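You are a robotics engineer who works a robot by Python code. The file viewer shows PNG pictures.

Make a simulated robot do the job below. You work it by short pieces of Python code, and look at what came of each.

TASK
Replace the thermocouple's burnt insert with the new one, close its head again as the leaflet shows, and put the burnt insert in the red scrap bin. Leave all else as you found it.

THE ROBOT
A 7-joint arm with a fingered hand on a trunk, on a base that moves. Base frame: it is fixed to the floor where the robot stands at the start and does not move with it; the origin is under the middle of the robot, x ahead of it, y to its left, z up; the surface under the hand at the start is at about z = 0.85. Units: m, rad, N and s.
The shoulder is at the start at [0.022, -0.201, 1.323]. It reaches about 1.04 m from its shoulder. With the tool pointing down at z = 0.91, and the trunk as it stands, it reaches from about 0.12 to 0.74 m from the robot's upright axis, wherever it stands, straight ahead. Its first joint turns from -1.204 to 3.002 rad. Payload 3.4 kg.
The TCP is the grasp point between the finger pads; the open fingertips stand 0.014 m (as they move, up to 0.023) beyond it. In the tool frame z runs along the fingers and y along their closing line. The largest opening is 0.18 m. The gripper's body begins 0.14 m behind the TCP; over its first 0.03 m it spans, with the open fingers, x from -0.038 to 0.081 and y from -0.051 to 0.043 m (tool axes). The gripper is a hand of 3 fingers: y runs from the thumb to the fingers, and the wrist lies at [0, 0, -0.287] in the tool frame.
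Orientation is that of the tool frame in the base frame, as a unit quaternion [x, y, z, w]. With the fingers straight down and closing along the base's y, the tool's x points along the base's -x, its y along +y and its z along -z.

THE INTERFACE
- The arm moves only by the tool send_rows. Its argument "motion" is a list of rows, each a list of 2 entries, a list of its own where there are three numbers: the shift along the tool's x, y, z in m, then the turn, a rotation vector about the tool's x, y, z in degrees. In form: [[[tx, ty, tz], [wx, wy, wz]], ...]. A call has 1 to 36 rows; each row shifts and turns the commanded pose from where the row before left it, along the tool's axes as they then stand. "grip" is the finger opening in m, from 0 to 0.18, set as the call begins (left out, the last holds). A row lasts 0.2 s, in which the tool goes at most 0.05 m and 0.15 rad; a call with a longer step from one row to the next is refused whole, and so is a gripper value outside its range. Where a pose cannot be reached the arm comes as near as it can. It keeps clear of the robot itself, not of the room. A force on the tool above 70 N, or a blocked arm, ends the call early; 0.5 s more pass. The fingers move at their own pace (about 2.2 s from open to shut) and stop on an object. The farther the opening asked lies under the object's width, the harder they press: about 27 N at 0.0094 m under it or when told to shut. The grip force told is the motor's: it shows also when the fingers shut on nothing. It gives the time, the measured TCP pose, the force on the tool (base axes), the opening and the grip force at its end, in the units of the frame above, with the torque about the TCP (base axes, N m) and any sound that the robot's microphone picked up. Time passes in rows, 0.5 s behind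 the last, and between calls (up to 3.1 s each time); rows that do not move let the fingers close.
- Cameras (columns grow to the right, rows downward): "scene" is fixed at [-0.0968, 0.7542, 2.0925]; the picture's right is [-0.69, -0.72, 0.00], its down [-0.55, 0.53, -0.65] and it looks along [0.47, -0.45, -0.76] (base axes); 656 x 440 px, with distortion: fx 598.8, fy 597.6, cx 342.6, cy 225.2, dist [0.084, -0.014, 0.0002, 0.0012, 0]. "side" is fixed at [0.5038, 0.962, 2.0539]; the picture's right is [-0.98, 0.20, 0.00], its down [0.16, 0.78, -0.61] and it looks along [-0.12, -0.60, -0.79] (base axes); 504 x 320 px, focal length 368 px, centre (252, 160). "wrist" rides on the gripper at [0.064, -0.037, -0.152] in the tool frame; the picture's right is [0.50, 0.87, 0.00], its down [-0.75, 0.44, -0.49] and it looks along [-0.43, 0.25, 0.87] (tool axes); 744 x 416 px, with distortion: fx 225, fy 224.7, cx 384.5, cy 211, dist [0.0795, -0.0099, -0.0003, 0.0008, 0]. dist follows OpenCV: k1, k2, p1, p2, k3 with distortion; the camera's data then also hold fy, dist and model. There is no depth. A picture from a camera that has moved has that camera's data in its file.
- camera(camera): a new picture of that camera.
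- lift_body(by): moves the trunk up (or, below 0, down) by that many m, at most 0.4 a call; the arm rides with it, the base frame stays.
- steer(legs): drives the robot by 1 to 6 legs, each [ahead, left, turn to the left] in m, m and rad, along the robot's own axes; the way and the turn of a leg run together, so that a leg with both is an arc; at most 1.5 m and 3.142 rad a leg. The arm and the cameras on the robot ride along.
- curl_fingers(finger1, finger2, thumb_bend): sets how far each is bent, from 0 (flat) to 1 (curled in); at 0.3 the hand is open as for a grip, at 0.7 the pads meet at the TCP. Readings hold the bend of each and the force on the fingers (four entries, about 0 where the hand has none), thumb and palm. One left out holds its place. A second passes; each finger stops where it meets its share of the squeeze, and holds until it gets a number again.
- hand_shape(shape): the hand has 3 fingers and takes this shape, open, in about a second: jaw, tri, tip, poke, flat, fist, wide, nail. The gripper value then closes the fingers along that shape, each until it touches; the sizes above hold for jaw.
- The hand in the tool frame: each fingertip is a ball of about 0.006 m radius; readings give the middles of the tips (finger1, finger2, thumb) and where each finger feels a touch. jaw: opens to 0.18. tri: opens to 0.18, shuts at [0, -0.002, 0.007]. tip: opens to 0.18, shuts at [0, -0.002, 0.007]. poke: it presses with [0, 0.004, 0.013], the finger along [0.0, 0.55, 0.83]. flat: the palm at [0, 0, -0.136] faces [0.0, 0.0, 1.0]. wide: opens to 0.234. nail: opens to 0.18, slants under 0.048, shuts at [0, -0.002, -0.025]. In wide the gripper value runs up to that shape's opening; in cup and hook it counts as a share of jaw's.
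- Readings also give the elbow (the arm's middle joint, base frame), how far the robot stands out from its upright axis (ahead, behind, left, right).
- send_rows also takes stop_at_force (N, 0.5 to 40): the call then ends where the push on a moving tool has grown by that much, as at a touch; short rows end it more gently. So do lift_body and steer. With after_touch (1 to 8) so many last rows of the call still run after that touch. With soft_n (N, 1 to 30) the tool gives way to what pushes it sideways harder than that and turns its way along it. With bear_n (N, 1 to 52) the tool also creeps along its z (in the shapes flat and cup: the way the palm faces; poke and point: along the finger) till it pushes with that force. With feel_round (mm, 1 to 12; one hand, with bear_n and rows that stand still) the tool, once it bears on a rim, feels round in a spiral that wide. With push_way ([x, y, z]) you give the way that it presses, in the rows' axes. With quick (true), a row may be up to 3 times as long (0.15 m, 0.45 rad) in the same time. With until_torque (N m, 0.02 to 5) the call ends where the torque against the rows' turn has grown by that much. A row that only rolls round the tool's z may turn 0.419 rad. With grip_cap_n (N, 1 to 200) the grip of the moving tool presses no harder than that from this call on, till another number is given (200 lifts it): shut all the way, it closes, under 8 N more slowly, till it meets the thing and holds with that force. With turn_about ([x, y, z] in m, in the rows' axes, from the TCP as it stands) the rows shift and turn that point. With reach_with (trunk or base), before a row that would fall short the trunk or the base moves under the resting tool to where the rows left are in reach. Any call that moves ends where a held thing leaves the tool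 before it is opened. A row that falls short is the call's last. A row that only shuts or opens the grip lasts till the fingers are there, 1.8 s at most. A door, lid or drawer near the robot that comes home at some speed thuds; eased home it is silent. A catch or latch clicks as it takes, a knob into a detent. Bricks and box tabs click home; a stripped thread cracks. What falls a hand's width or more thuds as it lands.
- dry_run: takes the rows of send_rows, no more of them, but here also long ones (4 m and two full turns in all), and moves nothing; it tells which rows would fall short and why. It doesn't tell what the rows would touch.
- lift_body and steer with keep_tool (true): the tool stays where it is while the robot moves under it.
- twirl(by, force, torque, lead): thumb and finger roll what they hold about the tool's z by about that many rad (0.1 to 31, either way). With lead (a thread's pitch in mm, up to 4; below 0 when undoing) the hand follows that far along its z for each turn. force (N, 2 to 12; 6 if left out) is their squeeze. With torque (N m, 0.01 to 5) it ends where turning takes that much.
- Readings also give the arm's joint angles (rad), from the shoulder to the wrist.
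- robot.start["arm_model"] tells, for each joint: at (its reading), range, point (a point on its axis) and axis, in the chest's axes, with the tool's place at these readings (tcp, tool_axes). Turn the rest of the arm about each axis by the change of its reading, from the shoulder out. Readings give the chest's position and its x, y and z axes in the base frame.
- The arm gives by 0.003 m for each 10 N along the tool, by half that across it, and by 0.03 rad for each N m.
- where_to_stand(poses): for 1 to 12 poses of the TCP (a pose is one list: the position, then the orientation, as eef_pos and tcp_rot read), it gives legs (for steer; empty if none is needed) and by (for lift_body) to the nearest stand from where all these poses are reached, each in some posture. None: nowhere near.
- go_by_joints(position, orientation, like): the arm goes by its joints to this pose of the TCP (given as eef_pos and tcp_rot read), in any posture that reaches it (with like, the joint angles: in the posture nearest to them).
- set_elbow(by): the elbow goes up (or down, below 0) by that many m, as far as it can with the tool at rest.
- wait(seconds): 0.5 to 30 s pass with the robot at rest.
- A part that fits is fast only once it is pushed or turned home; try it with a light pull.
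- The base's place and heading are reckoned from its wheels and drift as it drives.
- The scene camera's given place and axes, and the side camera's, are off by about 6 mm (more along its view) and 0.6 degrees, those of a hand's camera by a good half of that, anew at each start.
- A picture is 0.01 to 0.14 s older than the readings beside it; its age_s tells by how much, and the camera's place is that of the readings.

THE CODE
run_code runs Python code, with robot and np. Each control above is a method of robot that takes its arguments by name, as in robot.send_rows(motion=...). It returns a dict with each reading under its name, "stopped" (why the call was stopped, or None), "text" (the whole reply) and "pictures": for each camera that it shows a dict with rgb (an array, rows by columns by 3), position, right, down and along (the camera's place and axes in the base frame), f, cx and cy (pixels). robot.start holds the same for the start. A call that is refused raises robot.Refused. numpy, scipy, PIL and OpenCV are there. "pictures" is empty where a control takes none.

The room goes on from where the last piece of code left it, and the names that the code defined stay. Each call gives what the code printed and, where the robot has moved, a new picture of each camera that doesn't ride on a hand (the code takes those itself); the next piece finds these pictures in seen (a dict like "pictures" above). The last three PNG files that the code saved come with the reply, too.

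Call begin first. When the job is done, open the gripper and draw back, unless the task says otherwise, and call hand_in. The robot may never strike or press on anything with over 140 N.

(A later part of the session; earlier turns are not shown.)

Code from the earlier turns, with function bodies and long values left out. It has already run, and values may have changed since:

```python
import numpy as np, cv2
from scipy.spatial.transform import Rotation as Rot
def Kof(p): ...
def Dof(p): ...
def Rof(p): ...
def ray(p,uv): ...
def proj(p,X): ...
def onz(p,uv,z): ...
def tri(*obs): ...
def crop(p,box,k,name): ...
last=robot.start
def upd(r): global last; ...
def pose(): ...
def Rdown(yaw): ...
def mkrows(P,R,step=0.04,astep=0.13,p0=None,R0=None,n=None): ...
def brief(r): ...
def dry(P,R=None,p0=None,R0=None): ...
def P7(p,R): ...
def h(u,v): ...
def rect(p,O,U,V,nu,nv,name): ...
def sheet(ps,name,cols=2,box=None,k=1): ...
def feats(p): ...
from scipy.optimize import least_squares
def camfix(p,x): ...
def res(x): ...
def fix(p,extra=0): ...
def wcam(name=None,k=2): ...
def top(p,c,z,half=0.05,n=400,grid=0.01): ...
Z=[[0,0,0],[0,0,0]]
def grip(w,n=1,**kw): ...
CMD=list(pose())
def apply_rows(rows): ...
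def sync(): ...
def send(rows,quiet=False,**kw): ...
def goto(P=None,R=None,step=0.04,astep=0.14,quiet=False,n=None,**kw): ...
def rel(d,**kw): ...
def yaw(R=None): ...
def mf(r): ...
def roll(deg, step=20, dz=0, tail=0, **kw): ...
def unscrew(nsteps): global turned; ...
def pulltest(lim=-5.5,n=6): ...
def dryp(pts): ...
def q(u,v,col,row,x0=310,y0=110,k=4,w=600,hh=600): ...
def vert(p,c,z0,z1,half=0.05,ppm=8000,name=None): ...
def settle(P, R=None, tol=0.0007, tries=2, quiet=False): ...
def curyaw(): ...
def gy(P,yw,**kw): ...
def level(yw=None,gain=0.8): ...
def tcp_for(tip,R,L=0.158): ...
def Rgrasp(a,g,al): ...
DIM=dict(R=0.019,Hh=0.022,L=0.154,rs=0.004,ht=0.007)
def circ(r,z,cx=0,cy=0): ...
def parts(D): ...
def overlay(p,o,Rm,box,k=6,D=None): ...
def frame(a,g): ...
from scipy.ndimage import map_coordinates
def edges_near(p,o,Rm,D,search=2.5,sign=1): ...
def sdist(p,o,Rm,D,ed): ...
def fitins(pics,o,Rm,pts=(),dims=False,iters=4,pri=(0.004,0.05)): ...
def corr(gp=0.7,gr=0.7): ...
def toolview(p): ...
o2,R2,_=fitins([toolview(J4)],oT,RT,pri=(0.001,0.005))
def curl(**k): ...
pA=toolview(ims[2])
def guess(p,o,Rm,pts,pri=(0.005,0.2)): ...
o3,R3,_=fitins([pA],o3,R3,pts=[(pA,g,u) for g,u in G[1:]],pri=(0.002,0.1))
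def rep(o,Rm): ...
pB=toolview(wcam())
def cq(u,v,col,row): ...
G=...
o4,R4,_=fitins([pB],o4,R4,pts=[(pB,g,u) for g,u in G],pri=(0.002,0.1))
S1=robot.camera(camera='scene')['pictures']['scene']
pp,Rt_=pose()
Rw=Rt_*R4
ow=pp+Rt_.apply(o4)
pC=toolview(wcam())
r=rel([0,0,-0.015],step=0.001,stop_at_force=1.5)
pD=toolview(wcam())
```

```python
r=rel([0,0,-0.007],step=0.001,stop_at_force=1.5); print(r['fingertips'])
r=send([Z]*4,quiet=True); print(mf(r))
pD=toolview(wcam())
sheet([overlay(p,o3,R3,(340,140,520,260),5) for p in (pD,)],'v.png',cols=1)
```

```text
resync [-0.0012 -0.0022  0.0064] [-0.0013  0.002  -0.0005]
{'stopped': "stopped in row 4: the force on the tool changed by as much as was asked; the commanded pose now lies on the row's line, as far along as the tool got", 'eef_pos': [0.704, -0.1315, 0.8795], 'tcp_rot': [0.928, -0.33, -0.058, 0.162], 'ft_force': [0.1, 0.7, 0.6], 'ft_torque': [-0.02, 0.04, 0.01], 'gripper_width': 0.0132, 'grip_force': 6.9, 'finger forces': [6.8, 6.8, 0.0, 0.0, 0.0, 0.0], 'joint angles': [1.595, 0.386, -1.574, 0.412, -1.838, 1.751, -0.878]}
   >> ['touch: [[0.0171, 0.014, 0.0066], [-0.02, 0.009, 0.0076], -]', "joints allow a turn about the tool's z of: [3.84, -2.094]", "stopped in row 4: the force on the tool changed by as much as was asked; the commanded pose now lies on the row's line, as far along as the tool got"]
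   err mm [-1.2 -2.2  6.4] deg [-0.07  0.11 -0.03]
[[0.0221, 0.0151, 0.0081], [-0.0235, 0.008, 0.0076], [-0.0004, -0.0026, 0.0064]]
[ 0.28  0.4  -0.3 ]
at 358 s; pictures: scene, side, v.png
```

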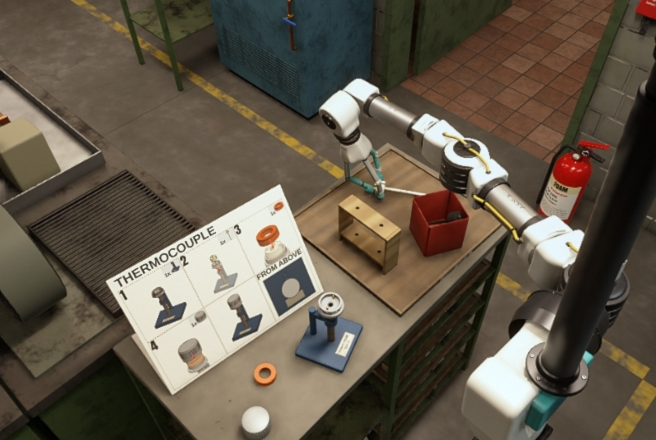

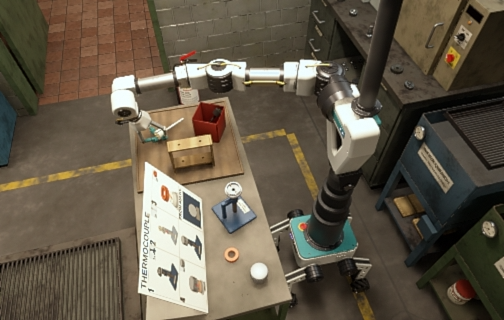

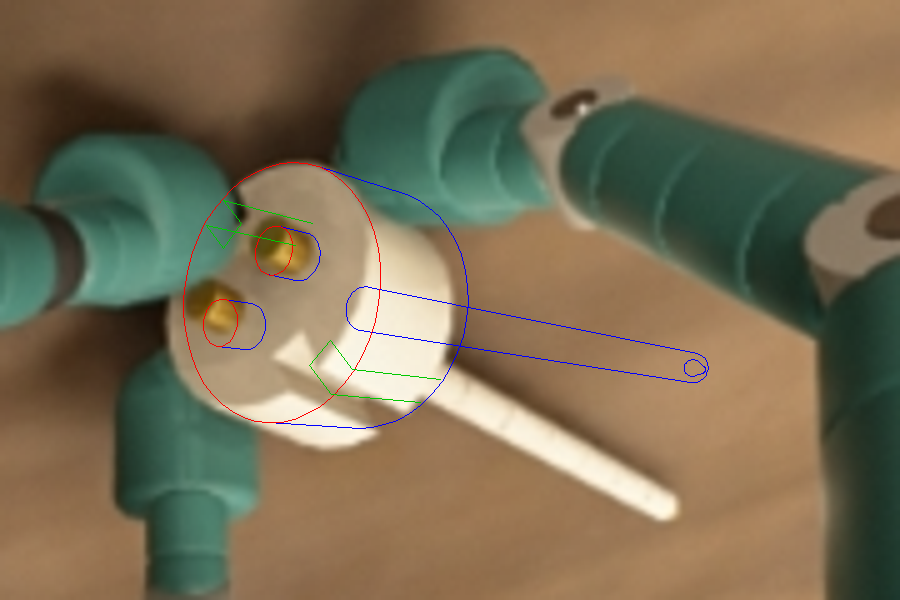

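```python
curl(finger1=0.6,finger2=0.6,thumb_bend=0.69)
curl(finger1=0.555,finger2=0.555,thumb_bend=0.665)
upd(robot.wait(seconds=1))
goto(CMD[0]-CMD[1].apply([0,0,0.045]),step=0.005,quiet=True)
r=upd(robot.hand_shape(shape='jaw')); print(r['gripper_width'],r['shape'])
send([Z]*2,grip=0.08,quiet=True)
goto([0.69,-0.145,0.93],Rdown(130),step=0.02,astep=0.08,quiet=True); J5=wcam('w1.png')
gy([0.69,-0.145,0.93],220,quiet=True); J6=wcam()
gy([0.68,-0.155,0.93],30,quiet=True); J7=wcam()
sheet([J5,J6,J7],'v.png',cols=3,box=(290,50,510,270),k=3)
```

```text
{'finger1': 0.6, 'finger2': 0.6, 'thumb_bend': 0.69} [0.59, 0.6, 0.69] F [0.2, 0.0, 0.0, 0.0, 0.1, 0.0] tips [[0.026, 0.0159, 0.0082], [-0.0254, 0.0143, 0.008], [0.0, -0.0097, 0.0072]] touch None [-0.23  0.24 -0.25] None
{'finger1': 0.555, 'finger2': 0.555, 'thumb_bend': 0.665} [0.55, 0.55, 0.66] F [0.0, 0.0, 0.0, 0.0, 0.0, 0.0] tips [[0.0349, 0.0202, 0.0061], [-0.0341, 0.0206, 0.008], [0.0, -0.0155, 0.007]] touch None [ 0.02 -0.2   0.11] None
0.1104 jaw
at 377 s; pictures: scene, side, w1.png, v.png
```

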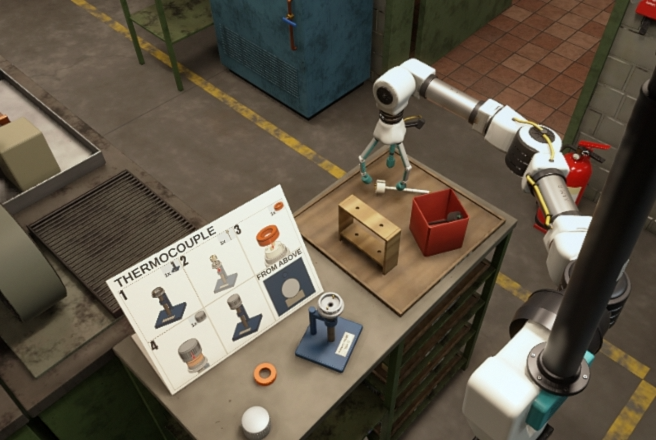

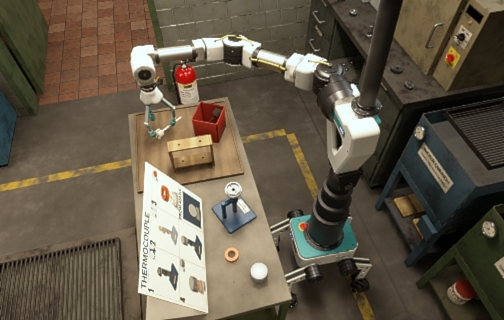

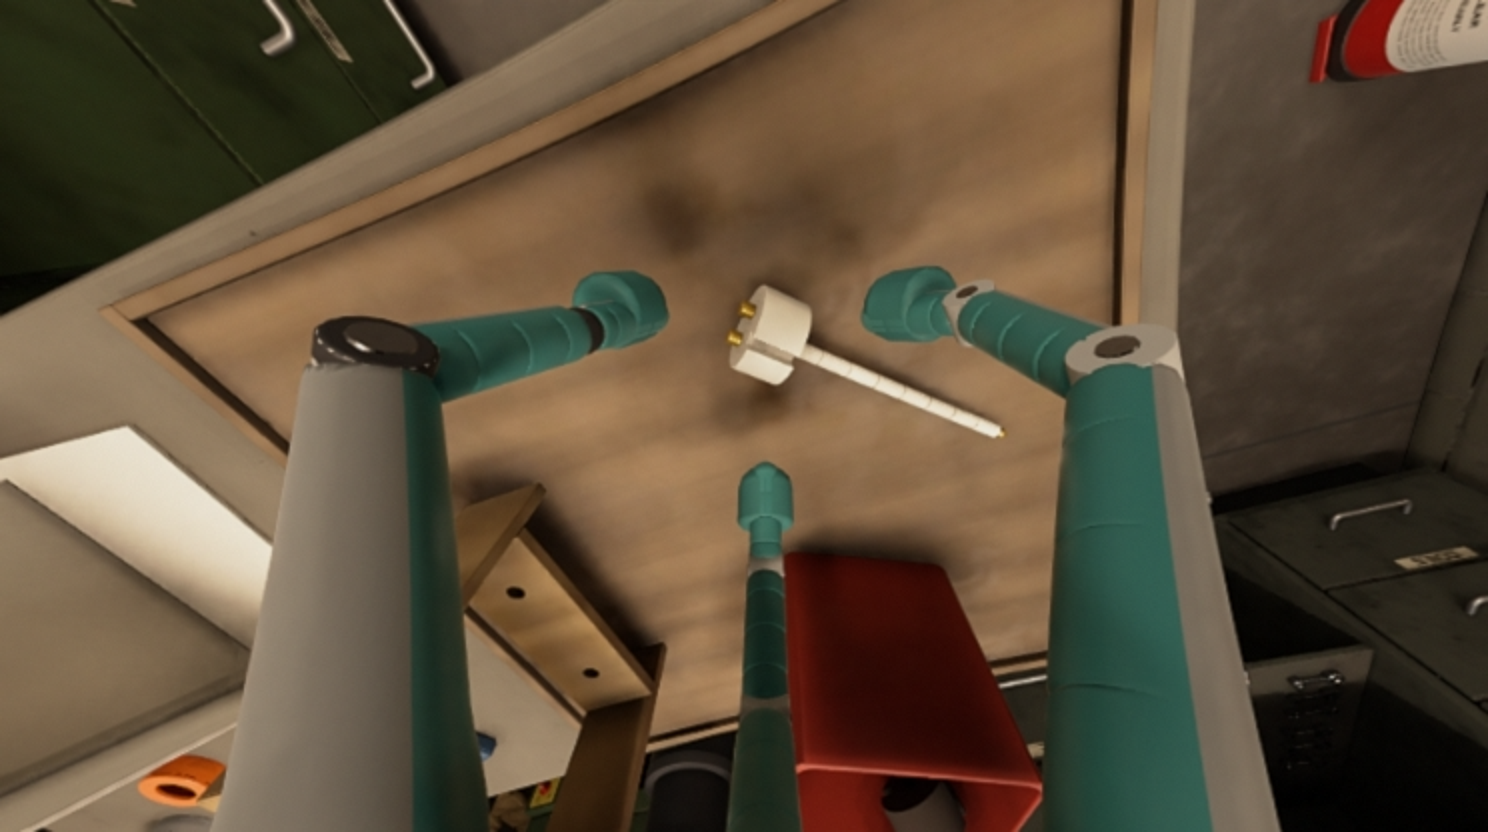

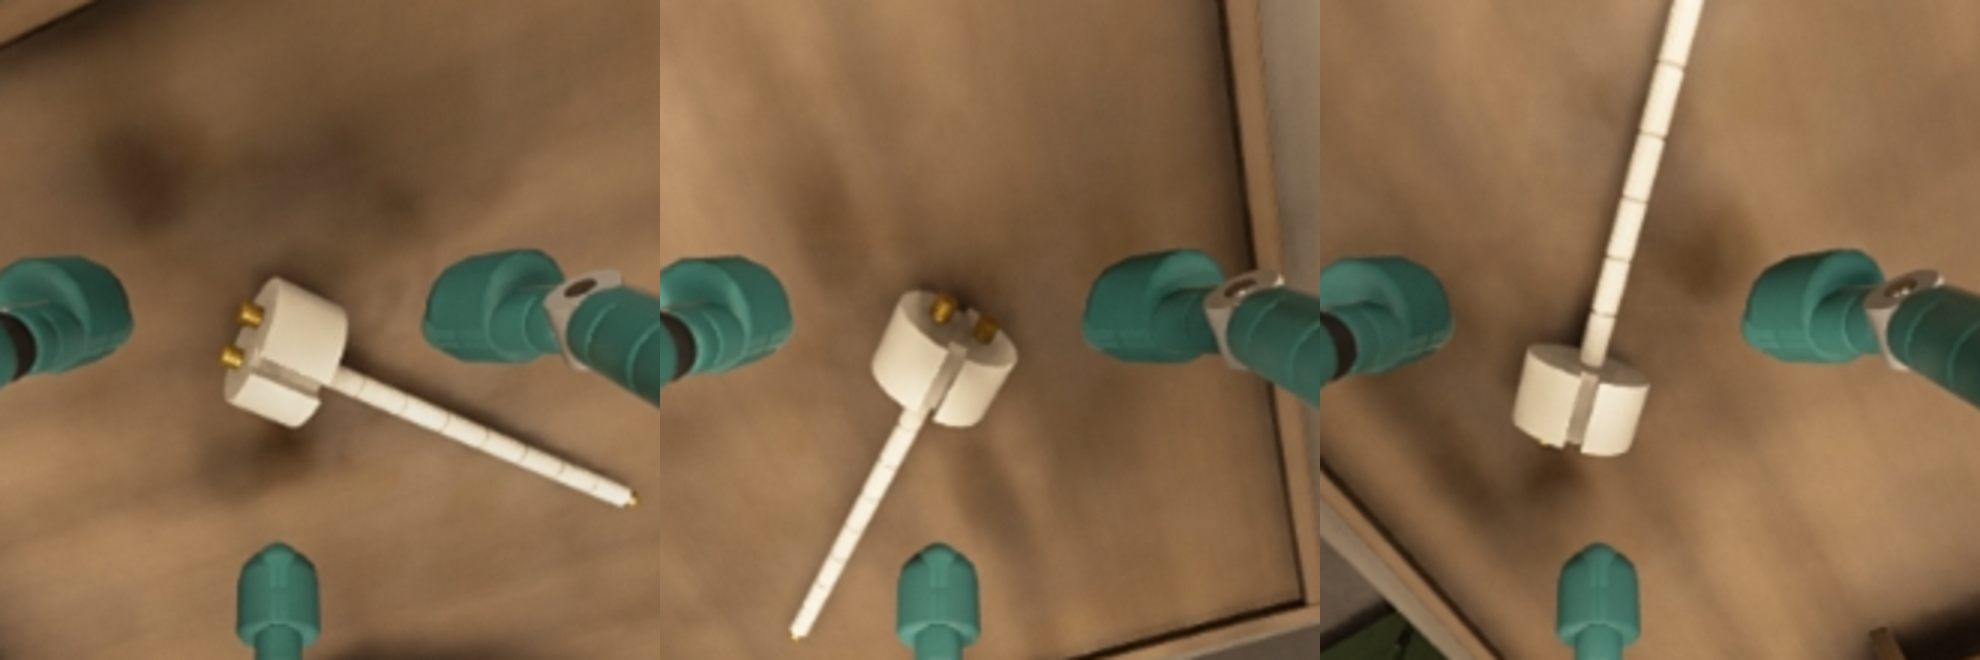

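```python
def cq(u,v,col): return q(u,v,col,0,290,50,3,660,660)
tp=tri((J5,cq(638,499,0)),(J6,cq(794,640,1))); t1=tri((J5,cq(243,313,0)),(J6,cq(992,323,1))); t2=tri((J5,cq(224,355,0)),(J6,cq(948,301,1)))
print(tp,t1,t2)
tm=(t1[0]+t2[0])/2; a_=(tm-tp[0])/np.linalg.norm(tm-tp[0])
oN,RN,_=fitins([J5,J6,J7],tm-a_*0.006,frame(a_,[0,0,1]),[(J5,'tip',cq(638,499,0)),(J6,'tip',cq(794,640,1))],pri=(0.004,0.03))
aN=RN.apply([0,0,1]);RN=frame(aN,[0,0,1]); print(oN,aN,np.degrees(np.arctan2(aN[1],aN[0])))
sheet([overlay(p,oN,RN,(340,120,510,230),4) for p in (J5,J6,J7)],'v.png',cols=3)
AL=87
Rg=Rgrasp(aN,[0,0,1],AL)
Pg=oN-aN*0.008-Rg.apply([0,-0.007,0.007]); print(Pg,Rg.inv().apply(oN-Pg),Rg.inv().apply(oN-aN*0.022-Pg))
```

```text
(array([ 0.589 , -0.25  ,  0.8618]), [0.0006, 0.0006]) (array([ 0.7096, -0.1409,  0.8856]), [0.0001, 0.0001]) (array([ 0.6995, -0.1309,  0.8844]), [0.0001, 0.0001])
n [202, 171, 279] med 0.19879513343005767 sd [ 0.0653  0.0601  0.1639  0.5909  1.969  26.9249]
[ 0.7002 -0.1397  0.8824] [0.7077 0.6964 0.119 ] 44.53761725564149
[ 0.6892 -0.1505  0.888 ] [-0.     -0.015   0.0066] [-0.      0.007   0.0077]
at 377 s; pictures: none, as the robot has not moved
```

```python
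yw=44.5+90
gy([Pg[0],Pg[1],0.93],yw,quiet=True,grip=0.066)
corr(0.5,0.7)
goto([Pg[0],Pg[1],0.885],Rdown(yw),step=0.01,stop_at_force=4)
J8=wcam()
r=goto([Pg[0],Pg[1],0.866],step=0.001,stop_at_force=2.5); print(r['fingertips'])
r=send([Z]*4); ztouch=r['eef_pos'][2]
J9=wcam()
sheet([overlay(p,oN,RN,(320,120,540,260),4) for p in (J8,J9)],'v2.png',cols=2)
```

```text
{'stopped': None, 'eef_pos': [0.6912, -0.1497, 0.884], 'tcp_rot': [0.922, -0.386, 0.0, 0.001], 'ft_force': [0.0, -0.1, -0.5], 'ft_torque': [-0.01, 0.0, 0.02], 'gripper_width': 0.0662, 'grip_force': 0.1, 'finger forces': [0.1, 0.1, 0.0, 0.1, 0.1, 0.1], 'joint angles': [1.524, 0.77, -1.405, 0.901, -1.693, 1.587, -0.654]}
   >> ["joints allow a turn about the tool's z of: [3.665, -2.269]"]
   err mm [ 2.   0.8 -1. ] deg [-0.11  0.04  0.07]
resync [0.0002 0.0008 0.0078] [-0.0026 -0.0011  0.0012]
{'stopped': "stopped in row 14: the force on the tool changed by as much as was asked; the commanded pose now lies on the row's line, as far along as the tool got", 'eef_pos': [0.6894, -0.1497, 0.8738], 'tcp_rot': [0.922, -0.386, 0.001, 0.001], 'ft_force': [0.2, -0.1, 1.4], 'ft_torque': [-0.02, 0.02, -0.02], 'gripper_width': 0.0662, 'grip_force': 0.0, 'finger forces': [1.0, 0.5, 0.0, 0.1, 0.1, 0.1], 'joint angles': [1.508, 0.768, -1.407, 0.897, -1.696, 1.569, -0.656]}
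   >> ['touch: [[0.0336, 0.0202, 0.0135], [-0.035, 0.0201, 0.0138], -]', "joints allow a turn about the tool's z of: [3.665, -2.269]", "stopped in row 14: the force on the tool changed by as much as was asked; the commanded pose now lies on the row's line, as far along as the tool got"]
   err mm [0.2 0.8 7.8] deg [-0.15 -0.06  0.07]
[[0.0342, 0.019, 0.0074], [-0.0333, 0.0202, 0.0068], [-0.0003, -0.0381, 0.0065]]
{'stopped': None, 'eef_pos': [0.689, -0.1492, 0.8741], 'tcp_rot': [0.922, -0.386, -0.001, 0.0], 'ft_force': [1.3, -0.4, 2.4], 'ft_torque': [0.02, 0.1, 0.0], 'gripper_width': 0.0661, 'grip_force': 0.1, 'finger forces': [0.0, 1.9, 0.0, 0.0, 0.0, 0.0], 'joint angles': [1.508, 0.768, -1.407, 0.899, -1.695, 1.571, -0.656]}
   >> ['mean force: [0.21, 0.36, 1.88]', 'touch: [-, [-0.0335, 0.0193, 0.015], -]', "joints allow a turn about the tool's z of: [3.665, -2.269]"]
   err mm [-0.4  0.5  0.3] deg [ 0.19  0.17 -0.  ]
at 387 s; pictures: scene, side, v2.png
```

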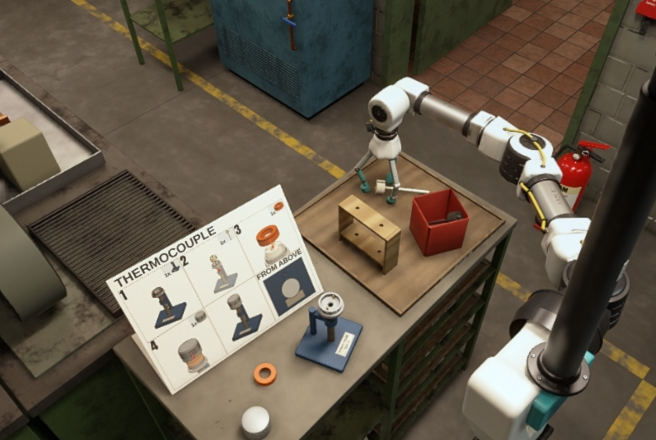

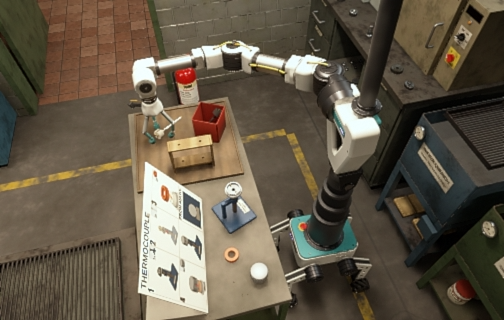

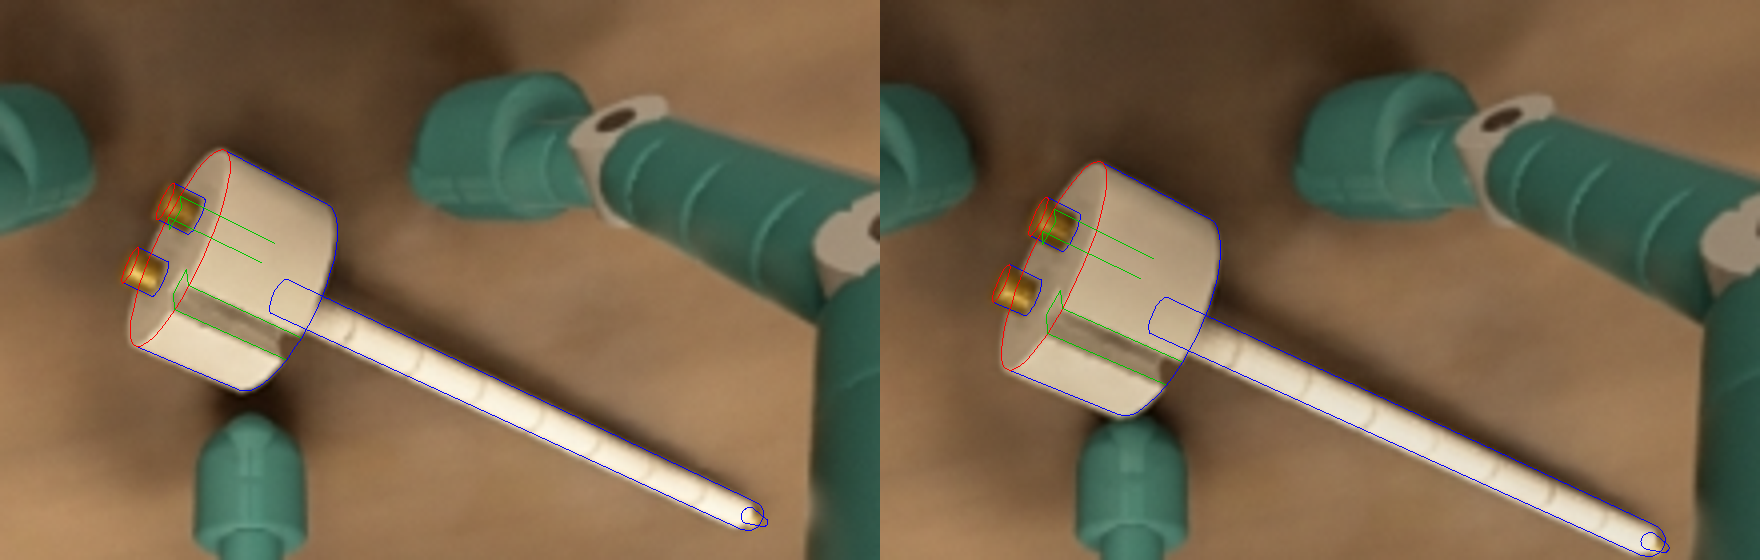

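```python
Pg[2]=0.8875
goto(Pg,Rg,step=0.004,astep=0.02)
corr(0.6,0.5); goto(Pg,Rg)
send([Z]*3,grip=0.048,quiet=True)
J10=wcam()
pp,Rm=pose(); oT=Rm.inv().apply(oN-pp);RT=Rm.inv()*RN
o2,R2,_=fitins([toolview(J10)],oT,RT,pri=(0.0007,0.005))
print('pred',oT,'fit',o2,R2.apply([0,0,1]),last['fingertips'])
sheet([overlay(toolview(J10),o2,R2,(320,120,540,260),6)],'v.png',cols=1)
```

```text
{'stopped': None, 'eef_pos': [0.6894, -0.1507, 0.8861], 'tcp_rot': [0.922, -0.385, 0.013, -0.032], 'ft_force': [-0.1, -0.8, -0.3], 'ft_torque': [-0.02, 0.04, 0.01], 'gripper_width': 0.0661, 'grip_force': 0.0, 'finger forces': [0.1, 0.0, 0.0, 0.1, 0.1, 0.1], 'joint angles': [1.501, 0.824, -1.375, 0.963, -1.665, 1.539, -0.651]}
   >> ["joints allow a turn about the tool's z of: [3.665, -2.269]"]
   err mm [ 0.2 -0.2 -1.4] deg [ 0.11 -0.06  0.14]
{'stopped': None, 'eef_pos': [0.6891, -0.1506, 0.8877], 'tcp_rot': [0.922, -0.385, 0.013, -0.032], 'ft_force': [0.1, 0.8, 0.8], 'ft_torque': [-0.01, -0.01, -0.02], 'gripper_width': 0.0661, 'grip_force': 0.1, 'finger forces': [0.1, 0.0, 0.0, 0.1, 0.0, 0.0], 'joint angles': [1.504, 0.824, -1.375, 0.965, -1.665, 1.541, -0.649]}
   >> ["joints allow a turn about the tool's z of: [3.665, -2.269]"]
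   err mm [-0.1 -0.1  0.2] deg [ 0.11 -0.06  0.14]
n [237] med 0.20157593736649088 sd [0.1359 0.1017 0.3316 1.5996 3.8271 4.9962]
pred [-0.0001 -0.0152  0.0063] fit [-0.     -0.0155  0.0055] [ 0.008  -0.9986 -0.0514] [[0.0253, 0.0158, 0.0086], [-0.0266, 0.015, 0.0074], [-0.0003, -0.0299, 0.008]]
at 391 s; pictures: scene, side, v.png
```

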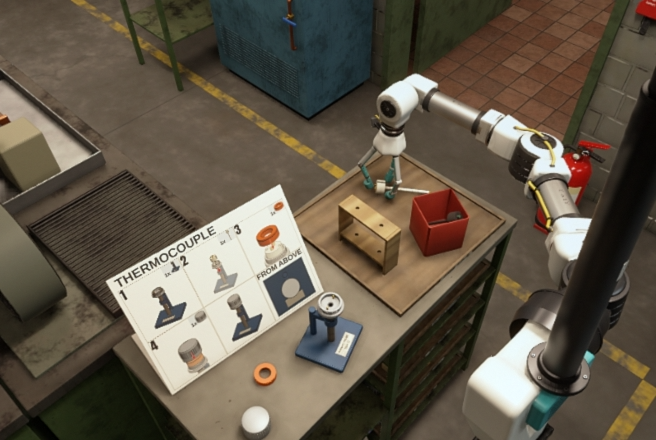

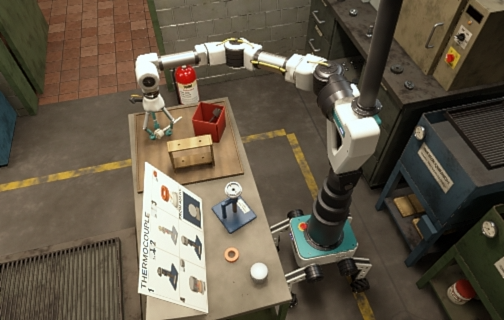

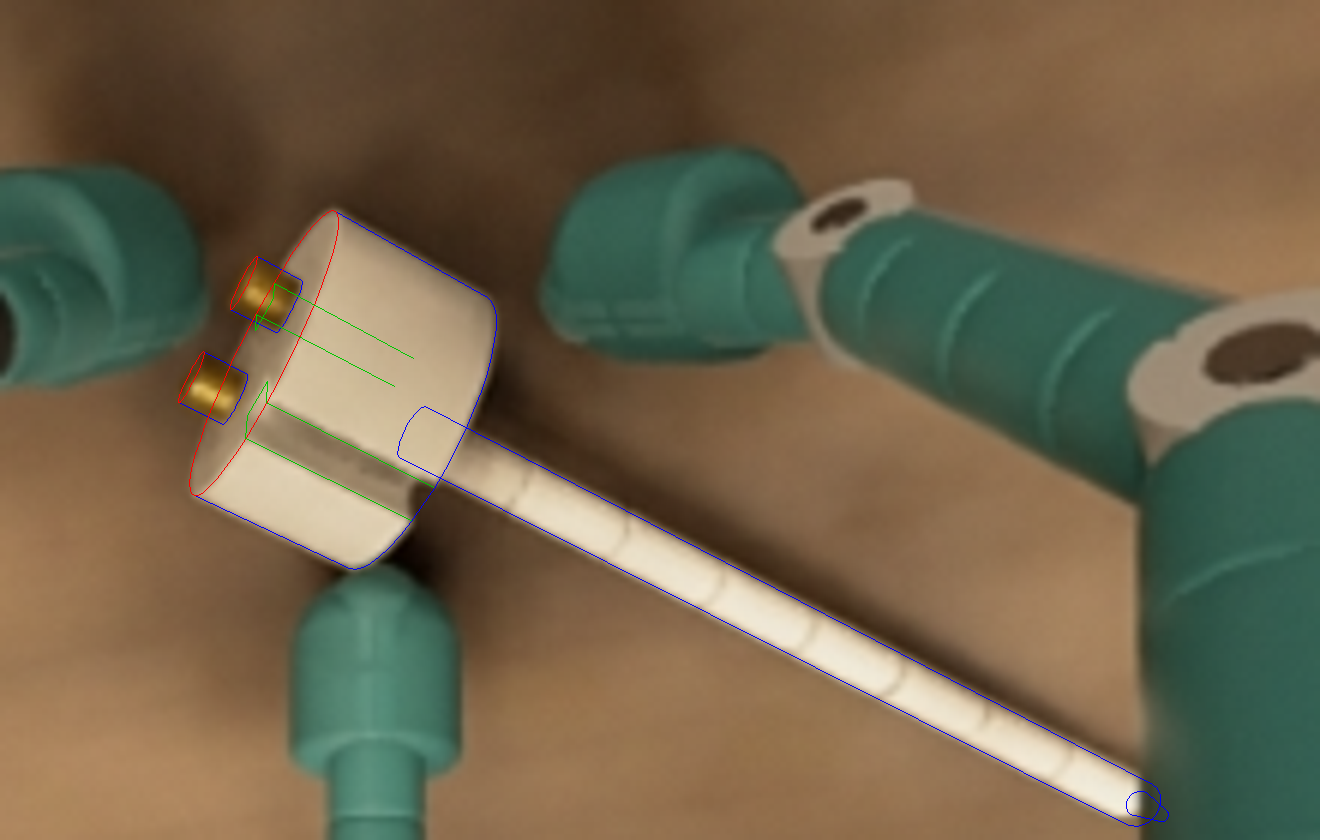

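```python
send([[[0,0,-0.001],[0,0,0]]],quiet=True)
r=send([Z]*3,grip=0.041); 
r=send([Z]*6,grip=0.0,grip_cap_n=7); print(r['fingertips'])
J11=toolview(wcam())
sheet([overlay(J11,o2+[0,0,0.001],R2,(320,120,540,260),6)],'v.png',cols=1)
```

```text
{'stopped': None, 'eef_pos': [0.6889, -0.1504, 0.889], 'tcp_rot': [0.922, -0.385, 0.013, -0.032], 'ft_force': [0.0, -0.3, 0.8], 'ft_torque': [-0.02, -0.02, 0.0], 'gripper_width': 0.0412, 'grip_force': 0.0, 'finger forces': [0.0, 0.0, 0.0, 0.0, 0.3, 0.1], 'joint angles': [1.506, 0.824, -1.375, 0.967, -1.665, 1.545, -0.648]}
   >> ['mean force: [-0.12, 0.08, 0.16]', 'touch: [-, -, [0.0001, -0.024, 0.0108]]', "joints allow a turn about the tool's z of: [3.665, -2.269]"]
   err mm [-0.3  0.2  0.5] deg [ 0.11 -0.06  0.14]
{'stopped': None, 'eef_pos': [0.6888, -0.1504, 0.889], 'tcp_rot': [0.922, -0.386, 0.013, -0.031], 'ft_force': [0.4, -0.5, 0.3], 'ft_torque': [0.02, -0.03, 0.0], 'gripper_width': 0.028, 'grip_force': 7.0, 'finger forces': [3.7, 3.8, 0.0, 0.0, 9.2, 0.1], 'joint angles': [1.506, 0.826, -1.375, 0.967, -1.665, 1.543, -0.648]}
   >> ['mean force: [0.08, 0.11, 0.57]', 'touch: [[0.0125, 0.0062, 0.0066], [-0.0113, 0.0052, 0.0056], [0.0006, -0.0186, 0.0073]]', "joints allow a turn about the tool's z of: [3.665, -2.269]"]
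   err mm [-0.4  0.2  0.5] deg [ 0.01 -0.01  0.03]
[[0.0116, 0.01, 0.0058], [-0.0114, 0.0102, 0.0064], [0.0001, -0.0201, 0.0077]]
at 394 s; pictures: scene, side, v.png
```

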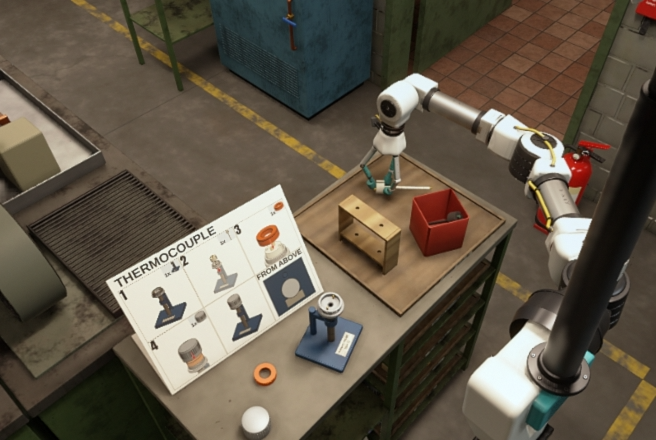

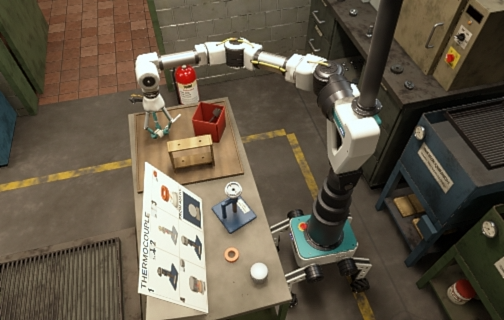

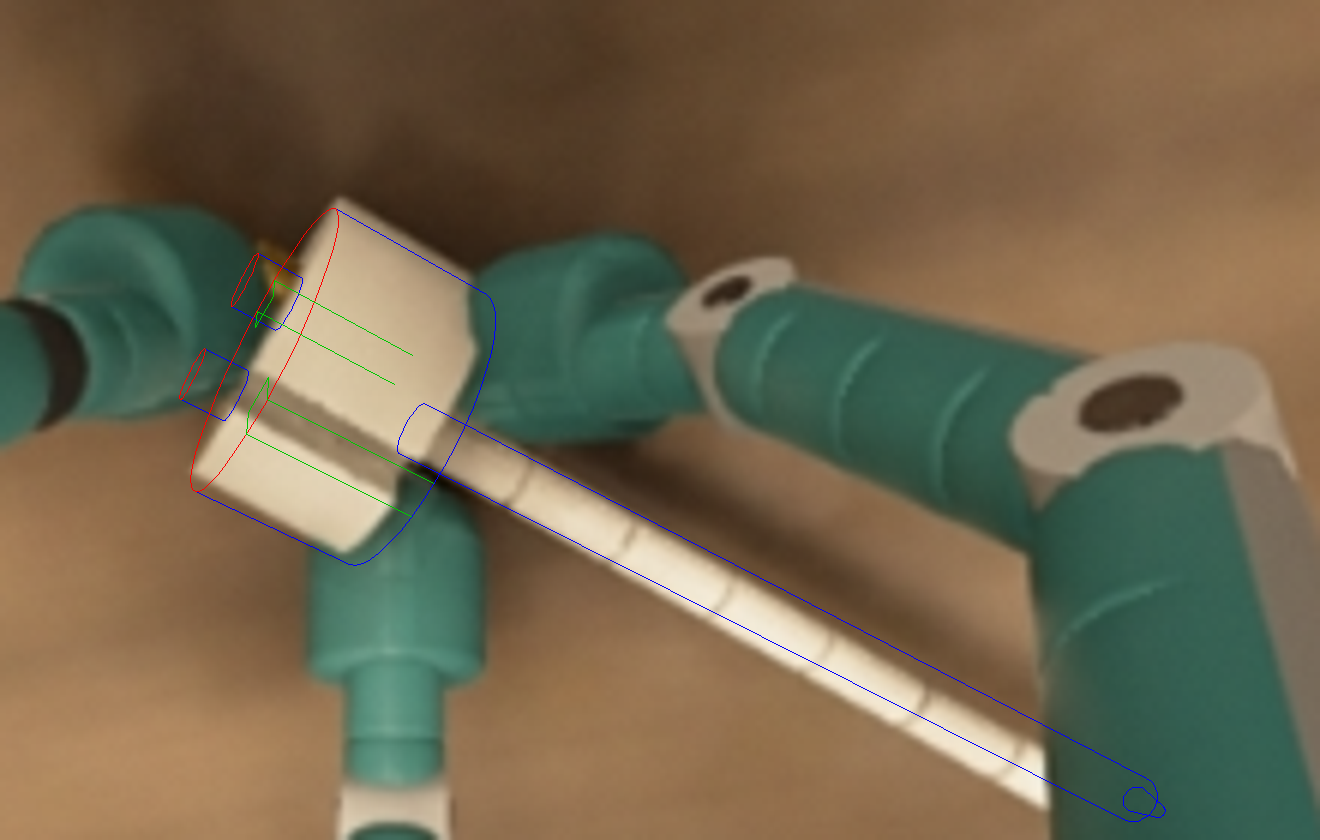

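```python
r=send([Z]*4,grip=0.0,grip_cap_n=12); print(r['fingertips'])
Ja=toolview(wcam())
r=rel([0,0,0.025],step=0.004); print(r['fingertips'])
Jb=toolview(wcam())
r=upd(robot.wait(seconds=4)); brief(r)
Jc=toolview(wcam())
sheet([overlay(p,o2+[0,0,0.001],R2,(330,130,520,270),4) for p in (J11,Ja,Jb,Jc)],'v.png',cols=2)
S1=robot.camera(camera='scene')['pictures']['scene'];sheet([S1],'s.png',cols=1,box=(340,130,450,210),k=8)
```

```text
{'stopped': None, 'eef_pos': [0.6887, -0.1505, 0.8888], 'tcp_rot': [0.922, -0.386, 0.013, -0.031], 'ft_force': [-0.5, 0.3, 0.5], 'ft_torque': [0.0, 0.01, 0.0], 'gripper_width': 0.026, 'grip_force': 11.7, 'finger forces': [7.3, 8.5, 0.0, 0.0, 17.2, 0.0], 'joint angles': [1.504, 0.826, -1.375, 0.967, -1.665, 1.545, -0.648]}
   >> ['mean force: [-0.22, 0.01, 0.2]', 'touch: [[0.0081, 0.005, 0.0056], [-0.0068, 0.0067, 0.0059], [0.0006, -0.0195, 0.0078]]', "joints allow a turn about the tool's z of: [3.665, -2.269]"]
   err mm [-0.5  0.1  0.3] deg [ 0.01 -0.01  0.03]
[[0.0072, 0.0088, 0.0052], [-0.0067, 0.0088, 0.0053], [0.0001, -0.0201, 0.0077]]
{'stopped': None, 'eef_pos': [0.6889, -0.1513, 0.9147], 'tcp_rot': [0.922, -0.386, 0.014, -0.032], 'ft_force': [-1.0, -0.4, -0.4], 'ft_torque': [0.02, -0.03, 0.03], 'gripper_width': 0.0261, 'grip_force': 12.2, 'finger forces': [7.9, 9.3, 0.1, 0.0, 20.8, 0.0], 'joint angles': [1.541, 0.827, -1.368, 0.969, -1.663, 1.585, -0.646]}
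   >> ['touch: [[0.0083, 0.0041, 0.0073], [-0.0081, 0.0051, 0.0063], [0.0, -0.0209, 0.0094]]', "joints allow a turn about the tool's z of: [3.665, -2.269]"]
   err mm [-0.3 -0.7  1.2] deg [ 0.07 -0.16  0.03]
[[0.0076, 0.0083, 0.0057], [-0.0075, 0.0081, 0.0049], [-0.0001, -0.0219, 0.0066]]
{'stopped': None, 'eef_pos': [0.6888, -0.1513, 0.9145], 'tcp_rot': [0.922, -0.385, 0.014, -0.03], 'ft_force': [0.4, 1.1, -0.4], 'ft_torque': [0.01, -0.03, 0.02], 'gripper_width': 0.0252, 'grip_force': 11.8, 'finger forces': [8.4, 9.0, 0.0, 0.1, 21.5, 0.0], 'joint angles': [1.541, 0.827, -1.368, 0.969, -1.663, 1.585, -0.646]}
   >> ['mean force: [-0.07, -0.15, -0.9]', 'touch: [[0.0087, 0.0033, 0.0072], [-0.0076, 0.0028, 0.0069], [0.0003, -0.021, 0.0089]]']
at 401 s; pictures: scene, side, v.png, s.png
```

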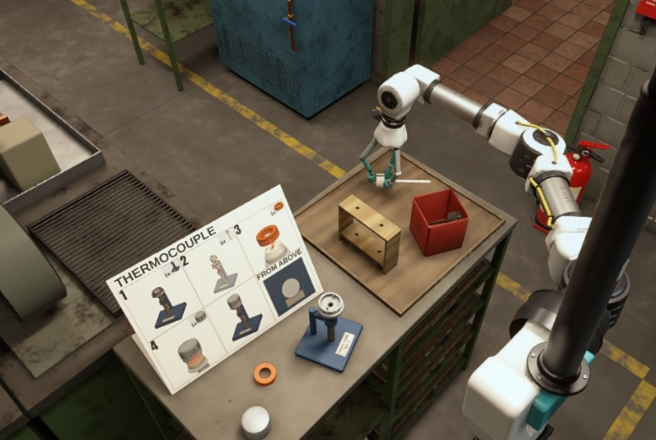

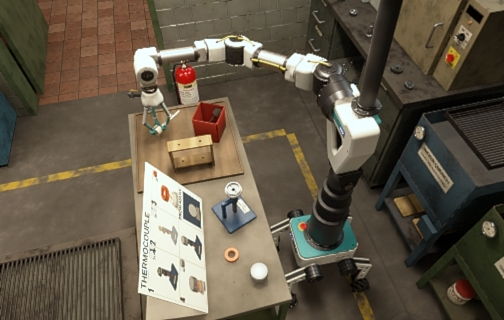

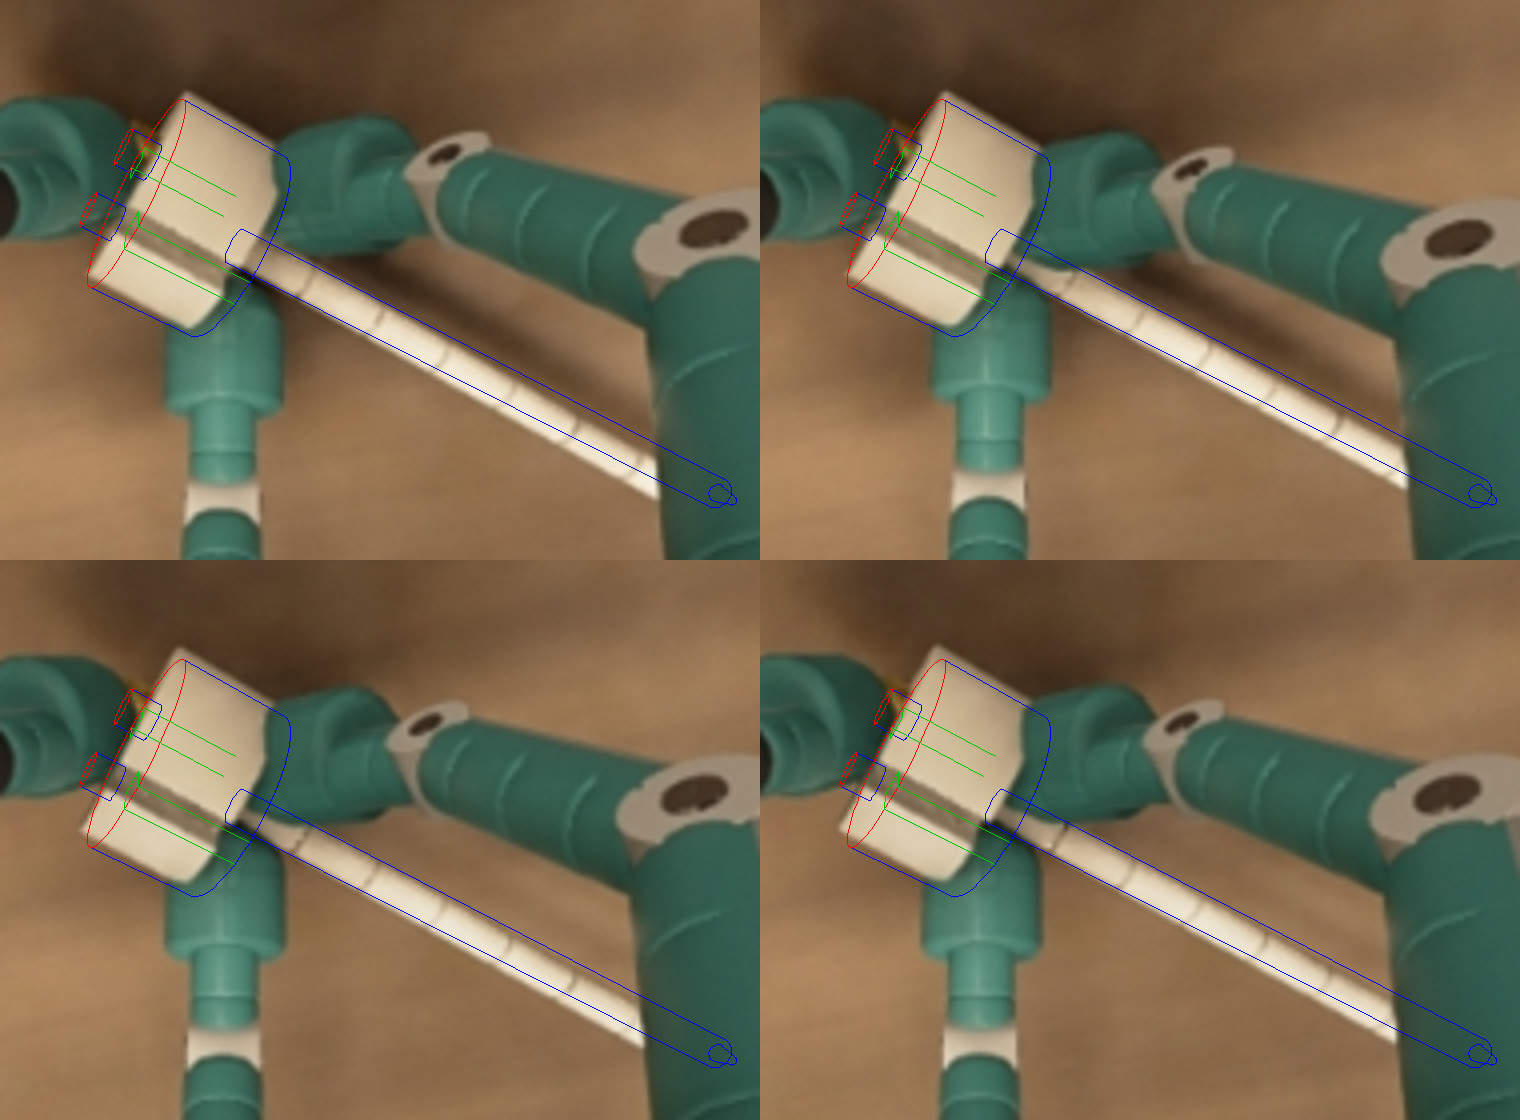

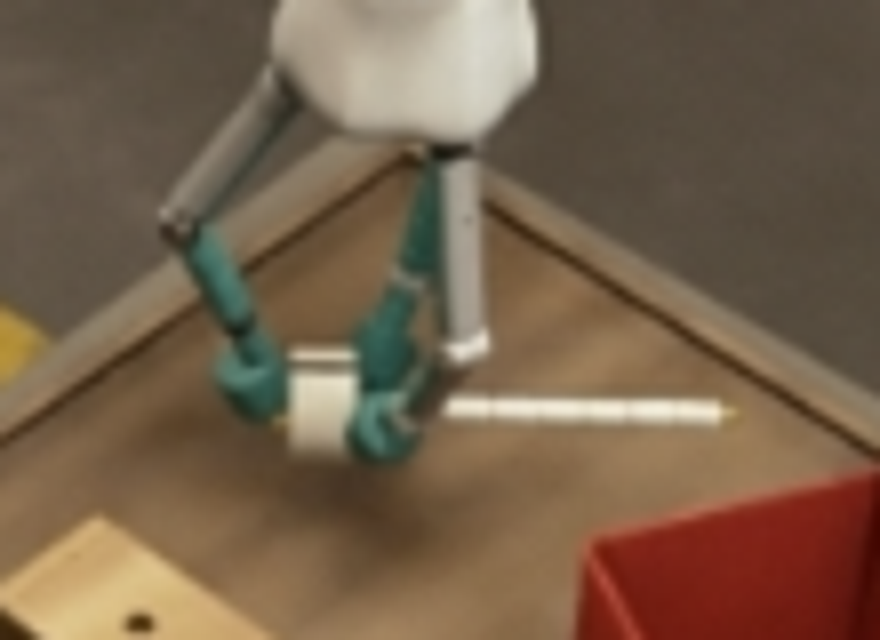

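```python
from scipy.signal import find_peaks
def marks(p,o,Rm,s0=0.028,s1=0.15):
    ss=np.arange(s0,s1,0.0002); a=Rm.apply([0,0,1]); X=o-ss[:,None]*a
    v=p['position']-X; v-=np.outer(v@a,a); v/=np.linalg.norm(v,axis=1)[:,None]; w=np.cross(a,v)
    g=p['rgb'].astype(float).sum(2); acc=0
    for an in (-0.5,-0.25,0,0.25,0.5):
        uv=proj(p,X+0.0036*(np.cos(an)*v+np.sin(an)*w)); acc=acc+map_coordinates(g,[uv[:,1],uv[:,0]],order=3)
    acc/=5; pk,_=find_peaks(-acc,prominence=12)
    uv=proj(p,X+0.0036*v)
    return ss[pk],uv[pk],np.round(acc[pk])
print(marks(toolview(J10),o2,R2)[0]); print(marks(J9,oN,RN)[0]); print(marks(J7,oN,RN)[0])
def cq(u,v,col,row): return q(u,v,col,row,330,130,4,760,560)
G=[([0.0188,0.0025,0],cq(882,764,1,1)),([0.0188,-0.0025,0],cq(867,790,1,1))]
Rin=R2*Rot.from_rotvec([0,-0.15,0]); print(Rin.apply([0,0,1]))
best=None
for da in (-0.2,-0.15,-0.1):
    Ri=R2*Rot.from_rotvec([0,da,0]); oi=np.array([0,-0.0185,0.009])
    o5,R5,_=fitins([Jc],oi,Ri,pri=(0.002,0.1),iters=6); rep(o5,R5); print(marks(Jc,o5,R5,s1=0.13)[0])
sheet([overlay(Jc,o5,R5,(330,130,520,270),7)],'v3.png',cols=1)
```

```text
[0.0372 0.0534 0.0694 0.0854 0.1014 0.1174 0.1332]
[0.0294 0.0372 0.0534 0.0696 0.0856 0.1018 0.1178 0.1336]
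[0.0384 0.0544 0.0702 0.0864 0.1024 0.1182 0.1342]
[ 0.008  -0.9951  0.0985]
n [178] med 0.2129005085721095 sd [ 0.2823  0.2671  0.7694 13.0326 20.7994 86.665 ]
o [ 0.0014 -0.0164  0.008 ] a [ 0.0602 -0.9946 -0.0849] alpha 85.12307569108559 g [-0.0024  0.0849 -0.9964] tipT [-0.0081  0.1398  0.0213] fingers in insert [[ 0.0024  0.0085 -0.0191]
 [ 0.0027 -0.0078 -0.0195]
 [-0.0013 -0.0013  0.0044]]
tip world [ 0.585  -0.2426  0.884 ]
[0.0372 0.0546 0.0726 0.0914 0.1108]
n [177] med 0.1993974090419045 sd [ 0.2881  0.2644  0.7864 10.4116 21.4266 87.1734]
o [ 0.0014 -0.0164  0.0079] a [ 0.0609 -0.9944 -0.0866] alpha 85.02066164923305 g [-0.0025  0.0866 -0.9962] tipT [-0.0082  0.1397  0.0215] fingers in insert [[ 0.0024  0.0085 -0.0191]
 [ 0.0027 -0.0078 -0.0195]
 [-0.0014 -0.0013  0.0044]]
tip world [ 0.585  -0.2425  0.8838]
[0.0372 0.0546 0.0726 0.0916 0.111 ]
n [177] med 0.2203605280529568 sd [ 0.2881  0.2784  0.7897 10.3913 20.7321 90.5236]
o [ 0.0013 -0.0163  0.008 ] a [ 0.0625 -0.9939 -0.0911] alpha 84.76480958592704 g [-0.0028  0.0911 -0.9958] tipT [-0.0085  0.1397  0.0223] fingers in insert [[ 0.0025  0.0086 -0.019 ]
 [ 0.0028 -0.0077 -0.0195]
 [-0.0013 -0.0013  0.0045]]
tip world [ 0.5848 -0.2423  0.883 ]
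[0.0372 0.0546 0.0728 0.0918 0.1114]
at 401 s; pictures: v3.png
```

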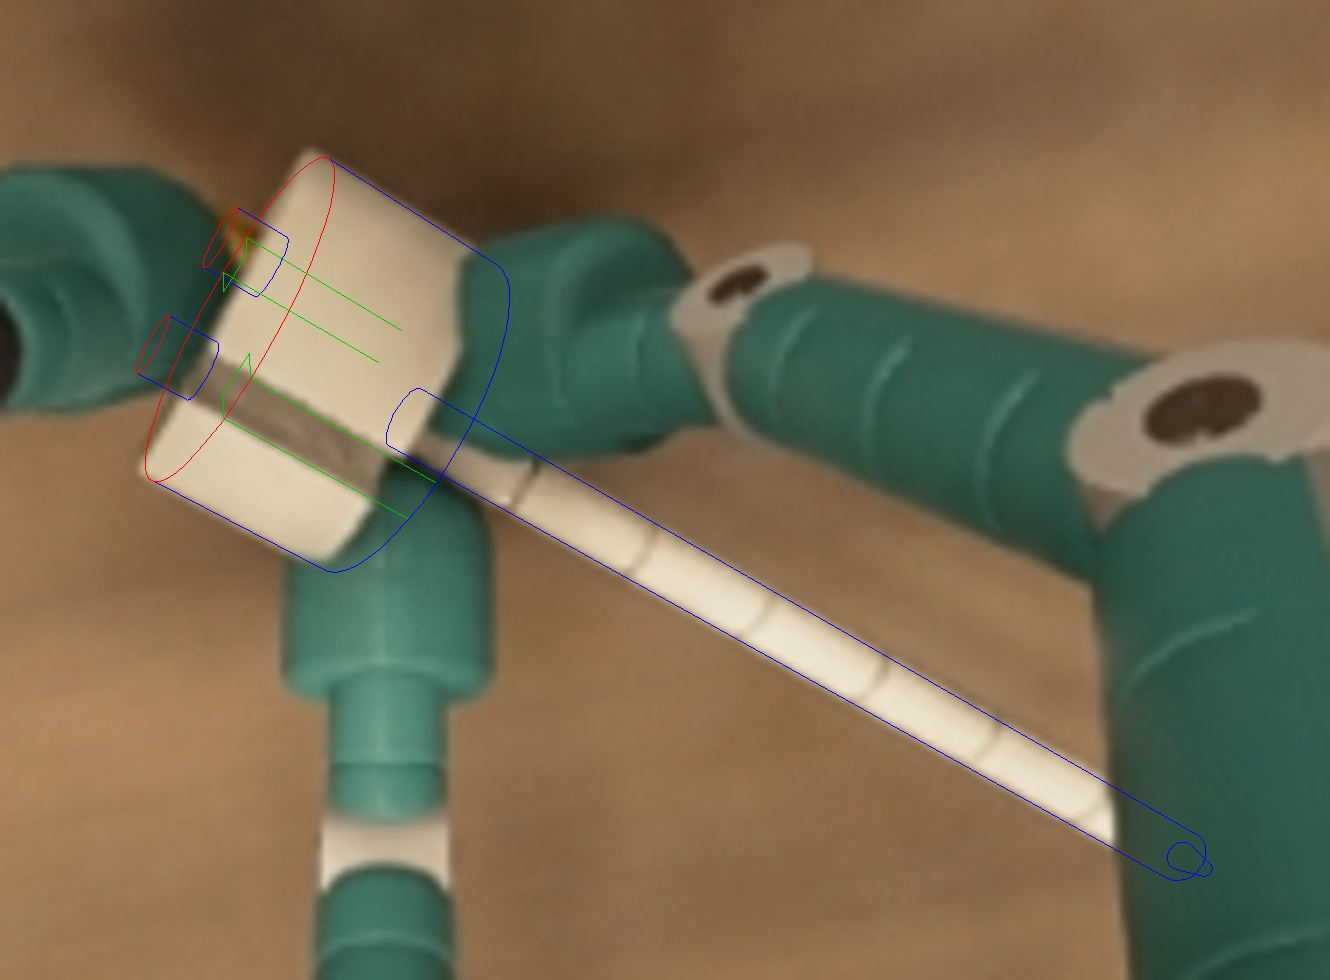

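```python
def fitheld(p,o,Rm,pts=(),iters=5,nm=5,m0=None):
    for it in range(iters):
        ed=edges_near(p,o,Rm,DIM)
        if it==0 and m0 is not None: sm,um=m0
        else:
            sm,um,_=marks(p,o,Rm,s0=0.032,s1=0.125); k=np.round((sm-0.0377)/0.016); ok=np.abs(sm-0.0377-0.016*k)<0.004; sm=0.0377+0.016*k[ok];um=um[ok]
        def f(x):
            o2=o+x[:3];R2=Rm*Rot.from_rotvec(x[3:]);a=R2.apply([0,0,1])
            r=[sdist(p,o2,R2,DIM,ed)/0.5]
            X=o2-sm[:,None]*a;v=p['position']-X; v-=np.outer(v@a,a); v/=np.linalg.norm(v,axis=1)[:,None]
            r2=[((proj(p,X+0.0036*v)-um)/0.15).ravel()]+[(proj(p,o2+R2.apply(X_))[0]-uv)/0.5 for X_,uv in pts]
            r=np.concatenate(r); r=np.sign(r)*np.sqrt(np.log1p(r*r))
            return np.r_[r,np.concatenate(r2),x[:3]/0.003,x[3:]/0.2]
        s=least_squares(f,np.zeros(6),x_scale=1e-3); o=o+s.x[:3];Rm=Rm*Rot.from_rotvec(s.x[3:])
    print('marks',len(sm),'edges',len(ed),'sd',np.sqrt(np.diag(np.linalg.inv(s.jac.T@s.jac)))*1000)
    return o,Rm
def c7(u,v): return q(u,v,0,0,330,130,7)
G=[([0.0188,0.0025,0],c7(213,355)),([0.0188,-0.0025,0],c7(183,398)),([0.0188,0.0025,-0.0218],c7(386,456)),([0.0188,-0.0025,-0.0218],c7(368,503))]
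sm,um,_=marks(Jc,o5,R5,s1=0.13)
o6,R6=fitheld(Jc,o5,R5,G,m0=(0.0377+0.016*np.arange(5),um[:5])); rep(o6,R6)
sheet([overlay(Jc,o6,R6,(330,130,520,270),7)],'v4.png',cols=1)
```

```text
marks 5 edges 180 sd [ 0.1643  0.1244  0.4015  1.7529  3.9075 10.602 ]
o [ 0.0007 -0.0179  0.0099] a [ 0.0055 -0.9979  0.0642] alpha 93.67853358892079 g [-0.0107 -0.0642 -0.9979] tipT [-0.0001  0.1388 -0.0002] fingers in insert [[ 0.0013  0.0081 -0.0213]
 [ 0.0018 -0.0082 -0.0209]
 [ 0.0012 -0.0004  0.003 ]]
tip world [ 0.5902 -0.2486  0.9055]
at 401 s; pictures: v4.png
```

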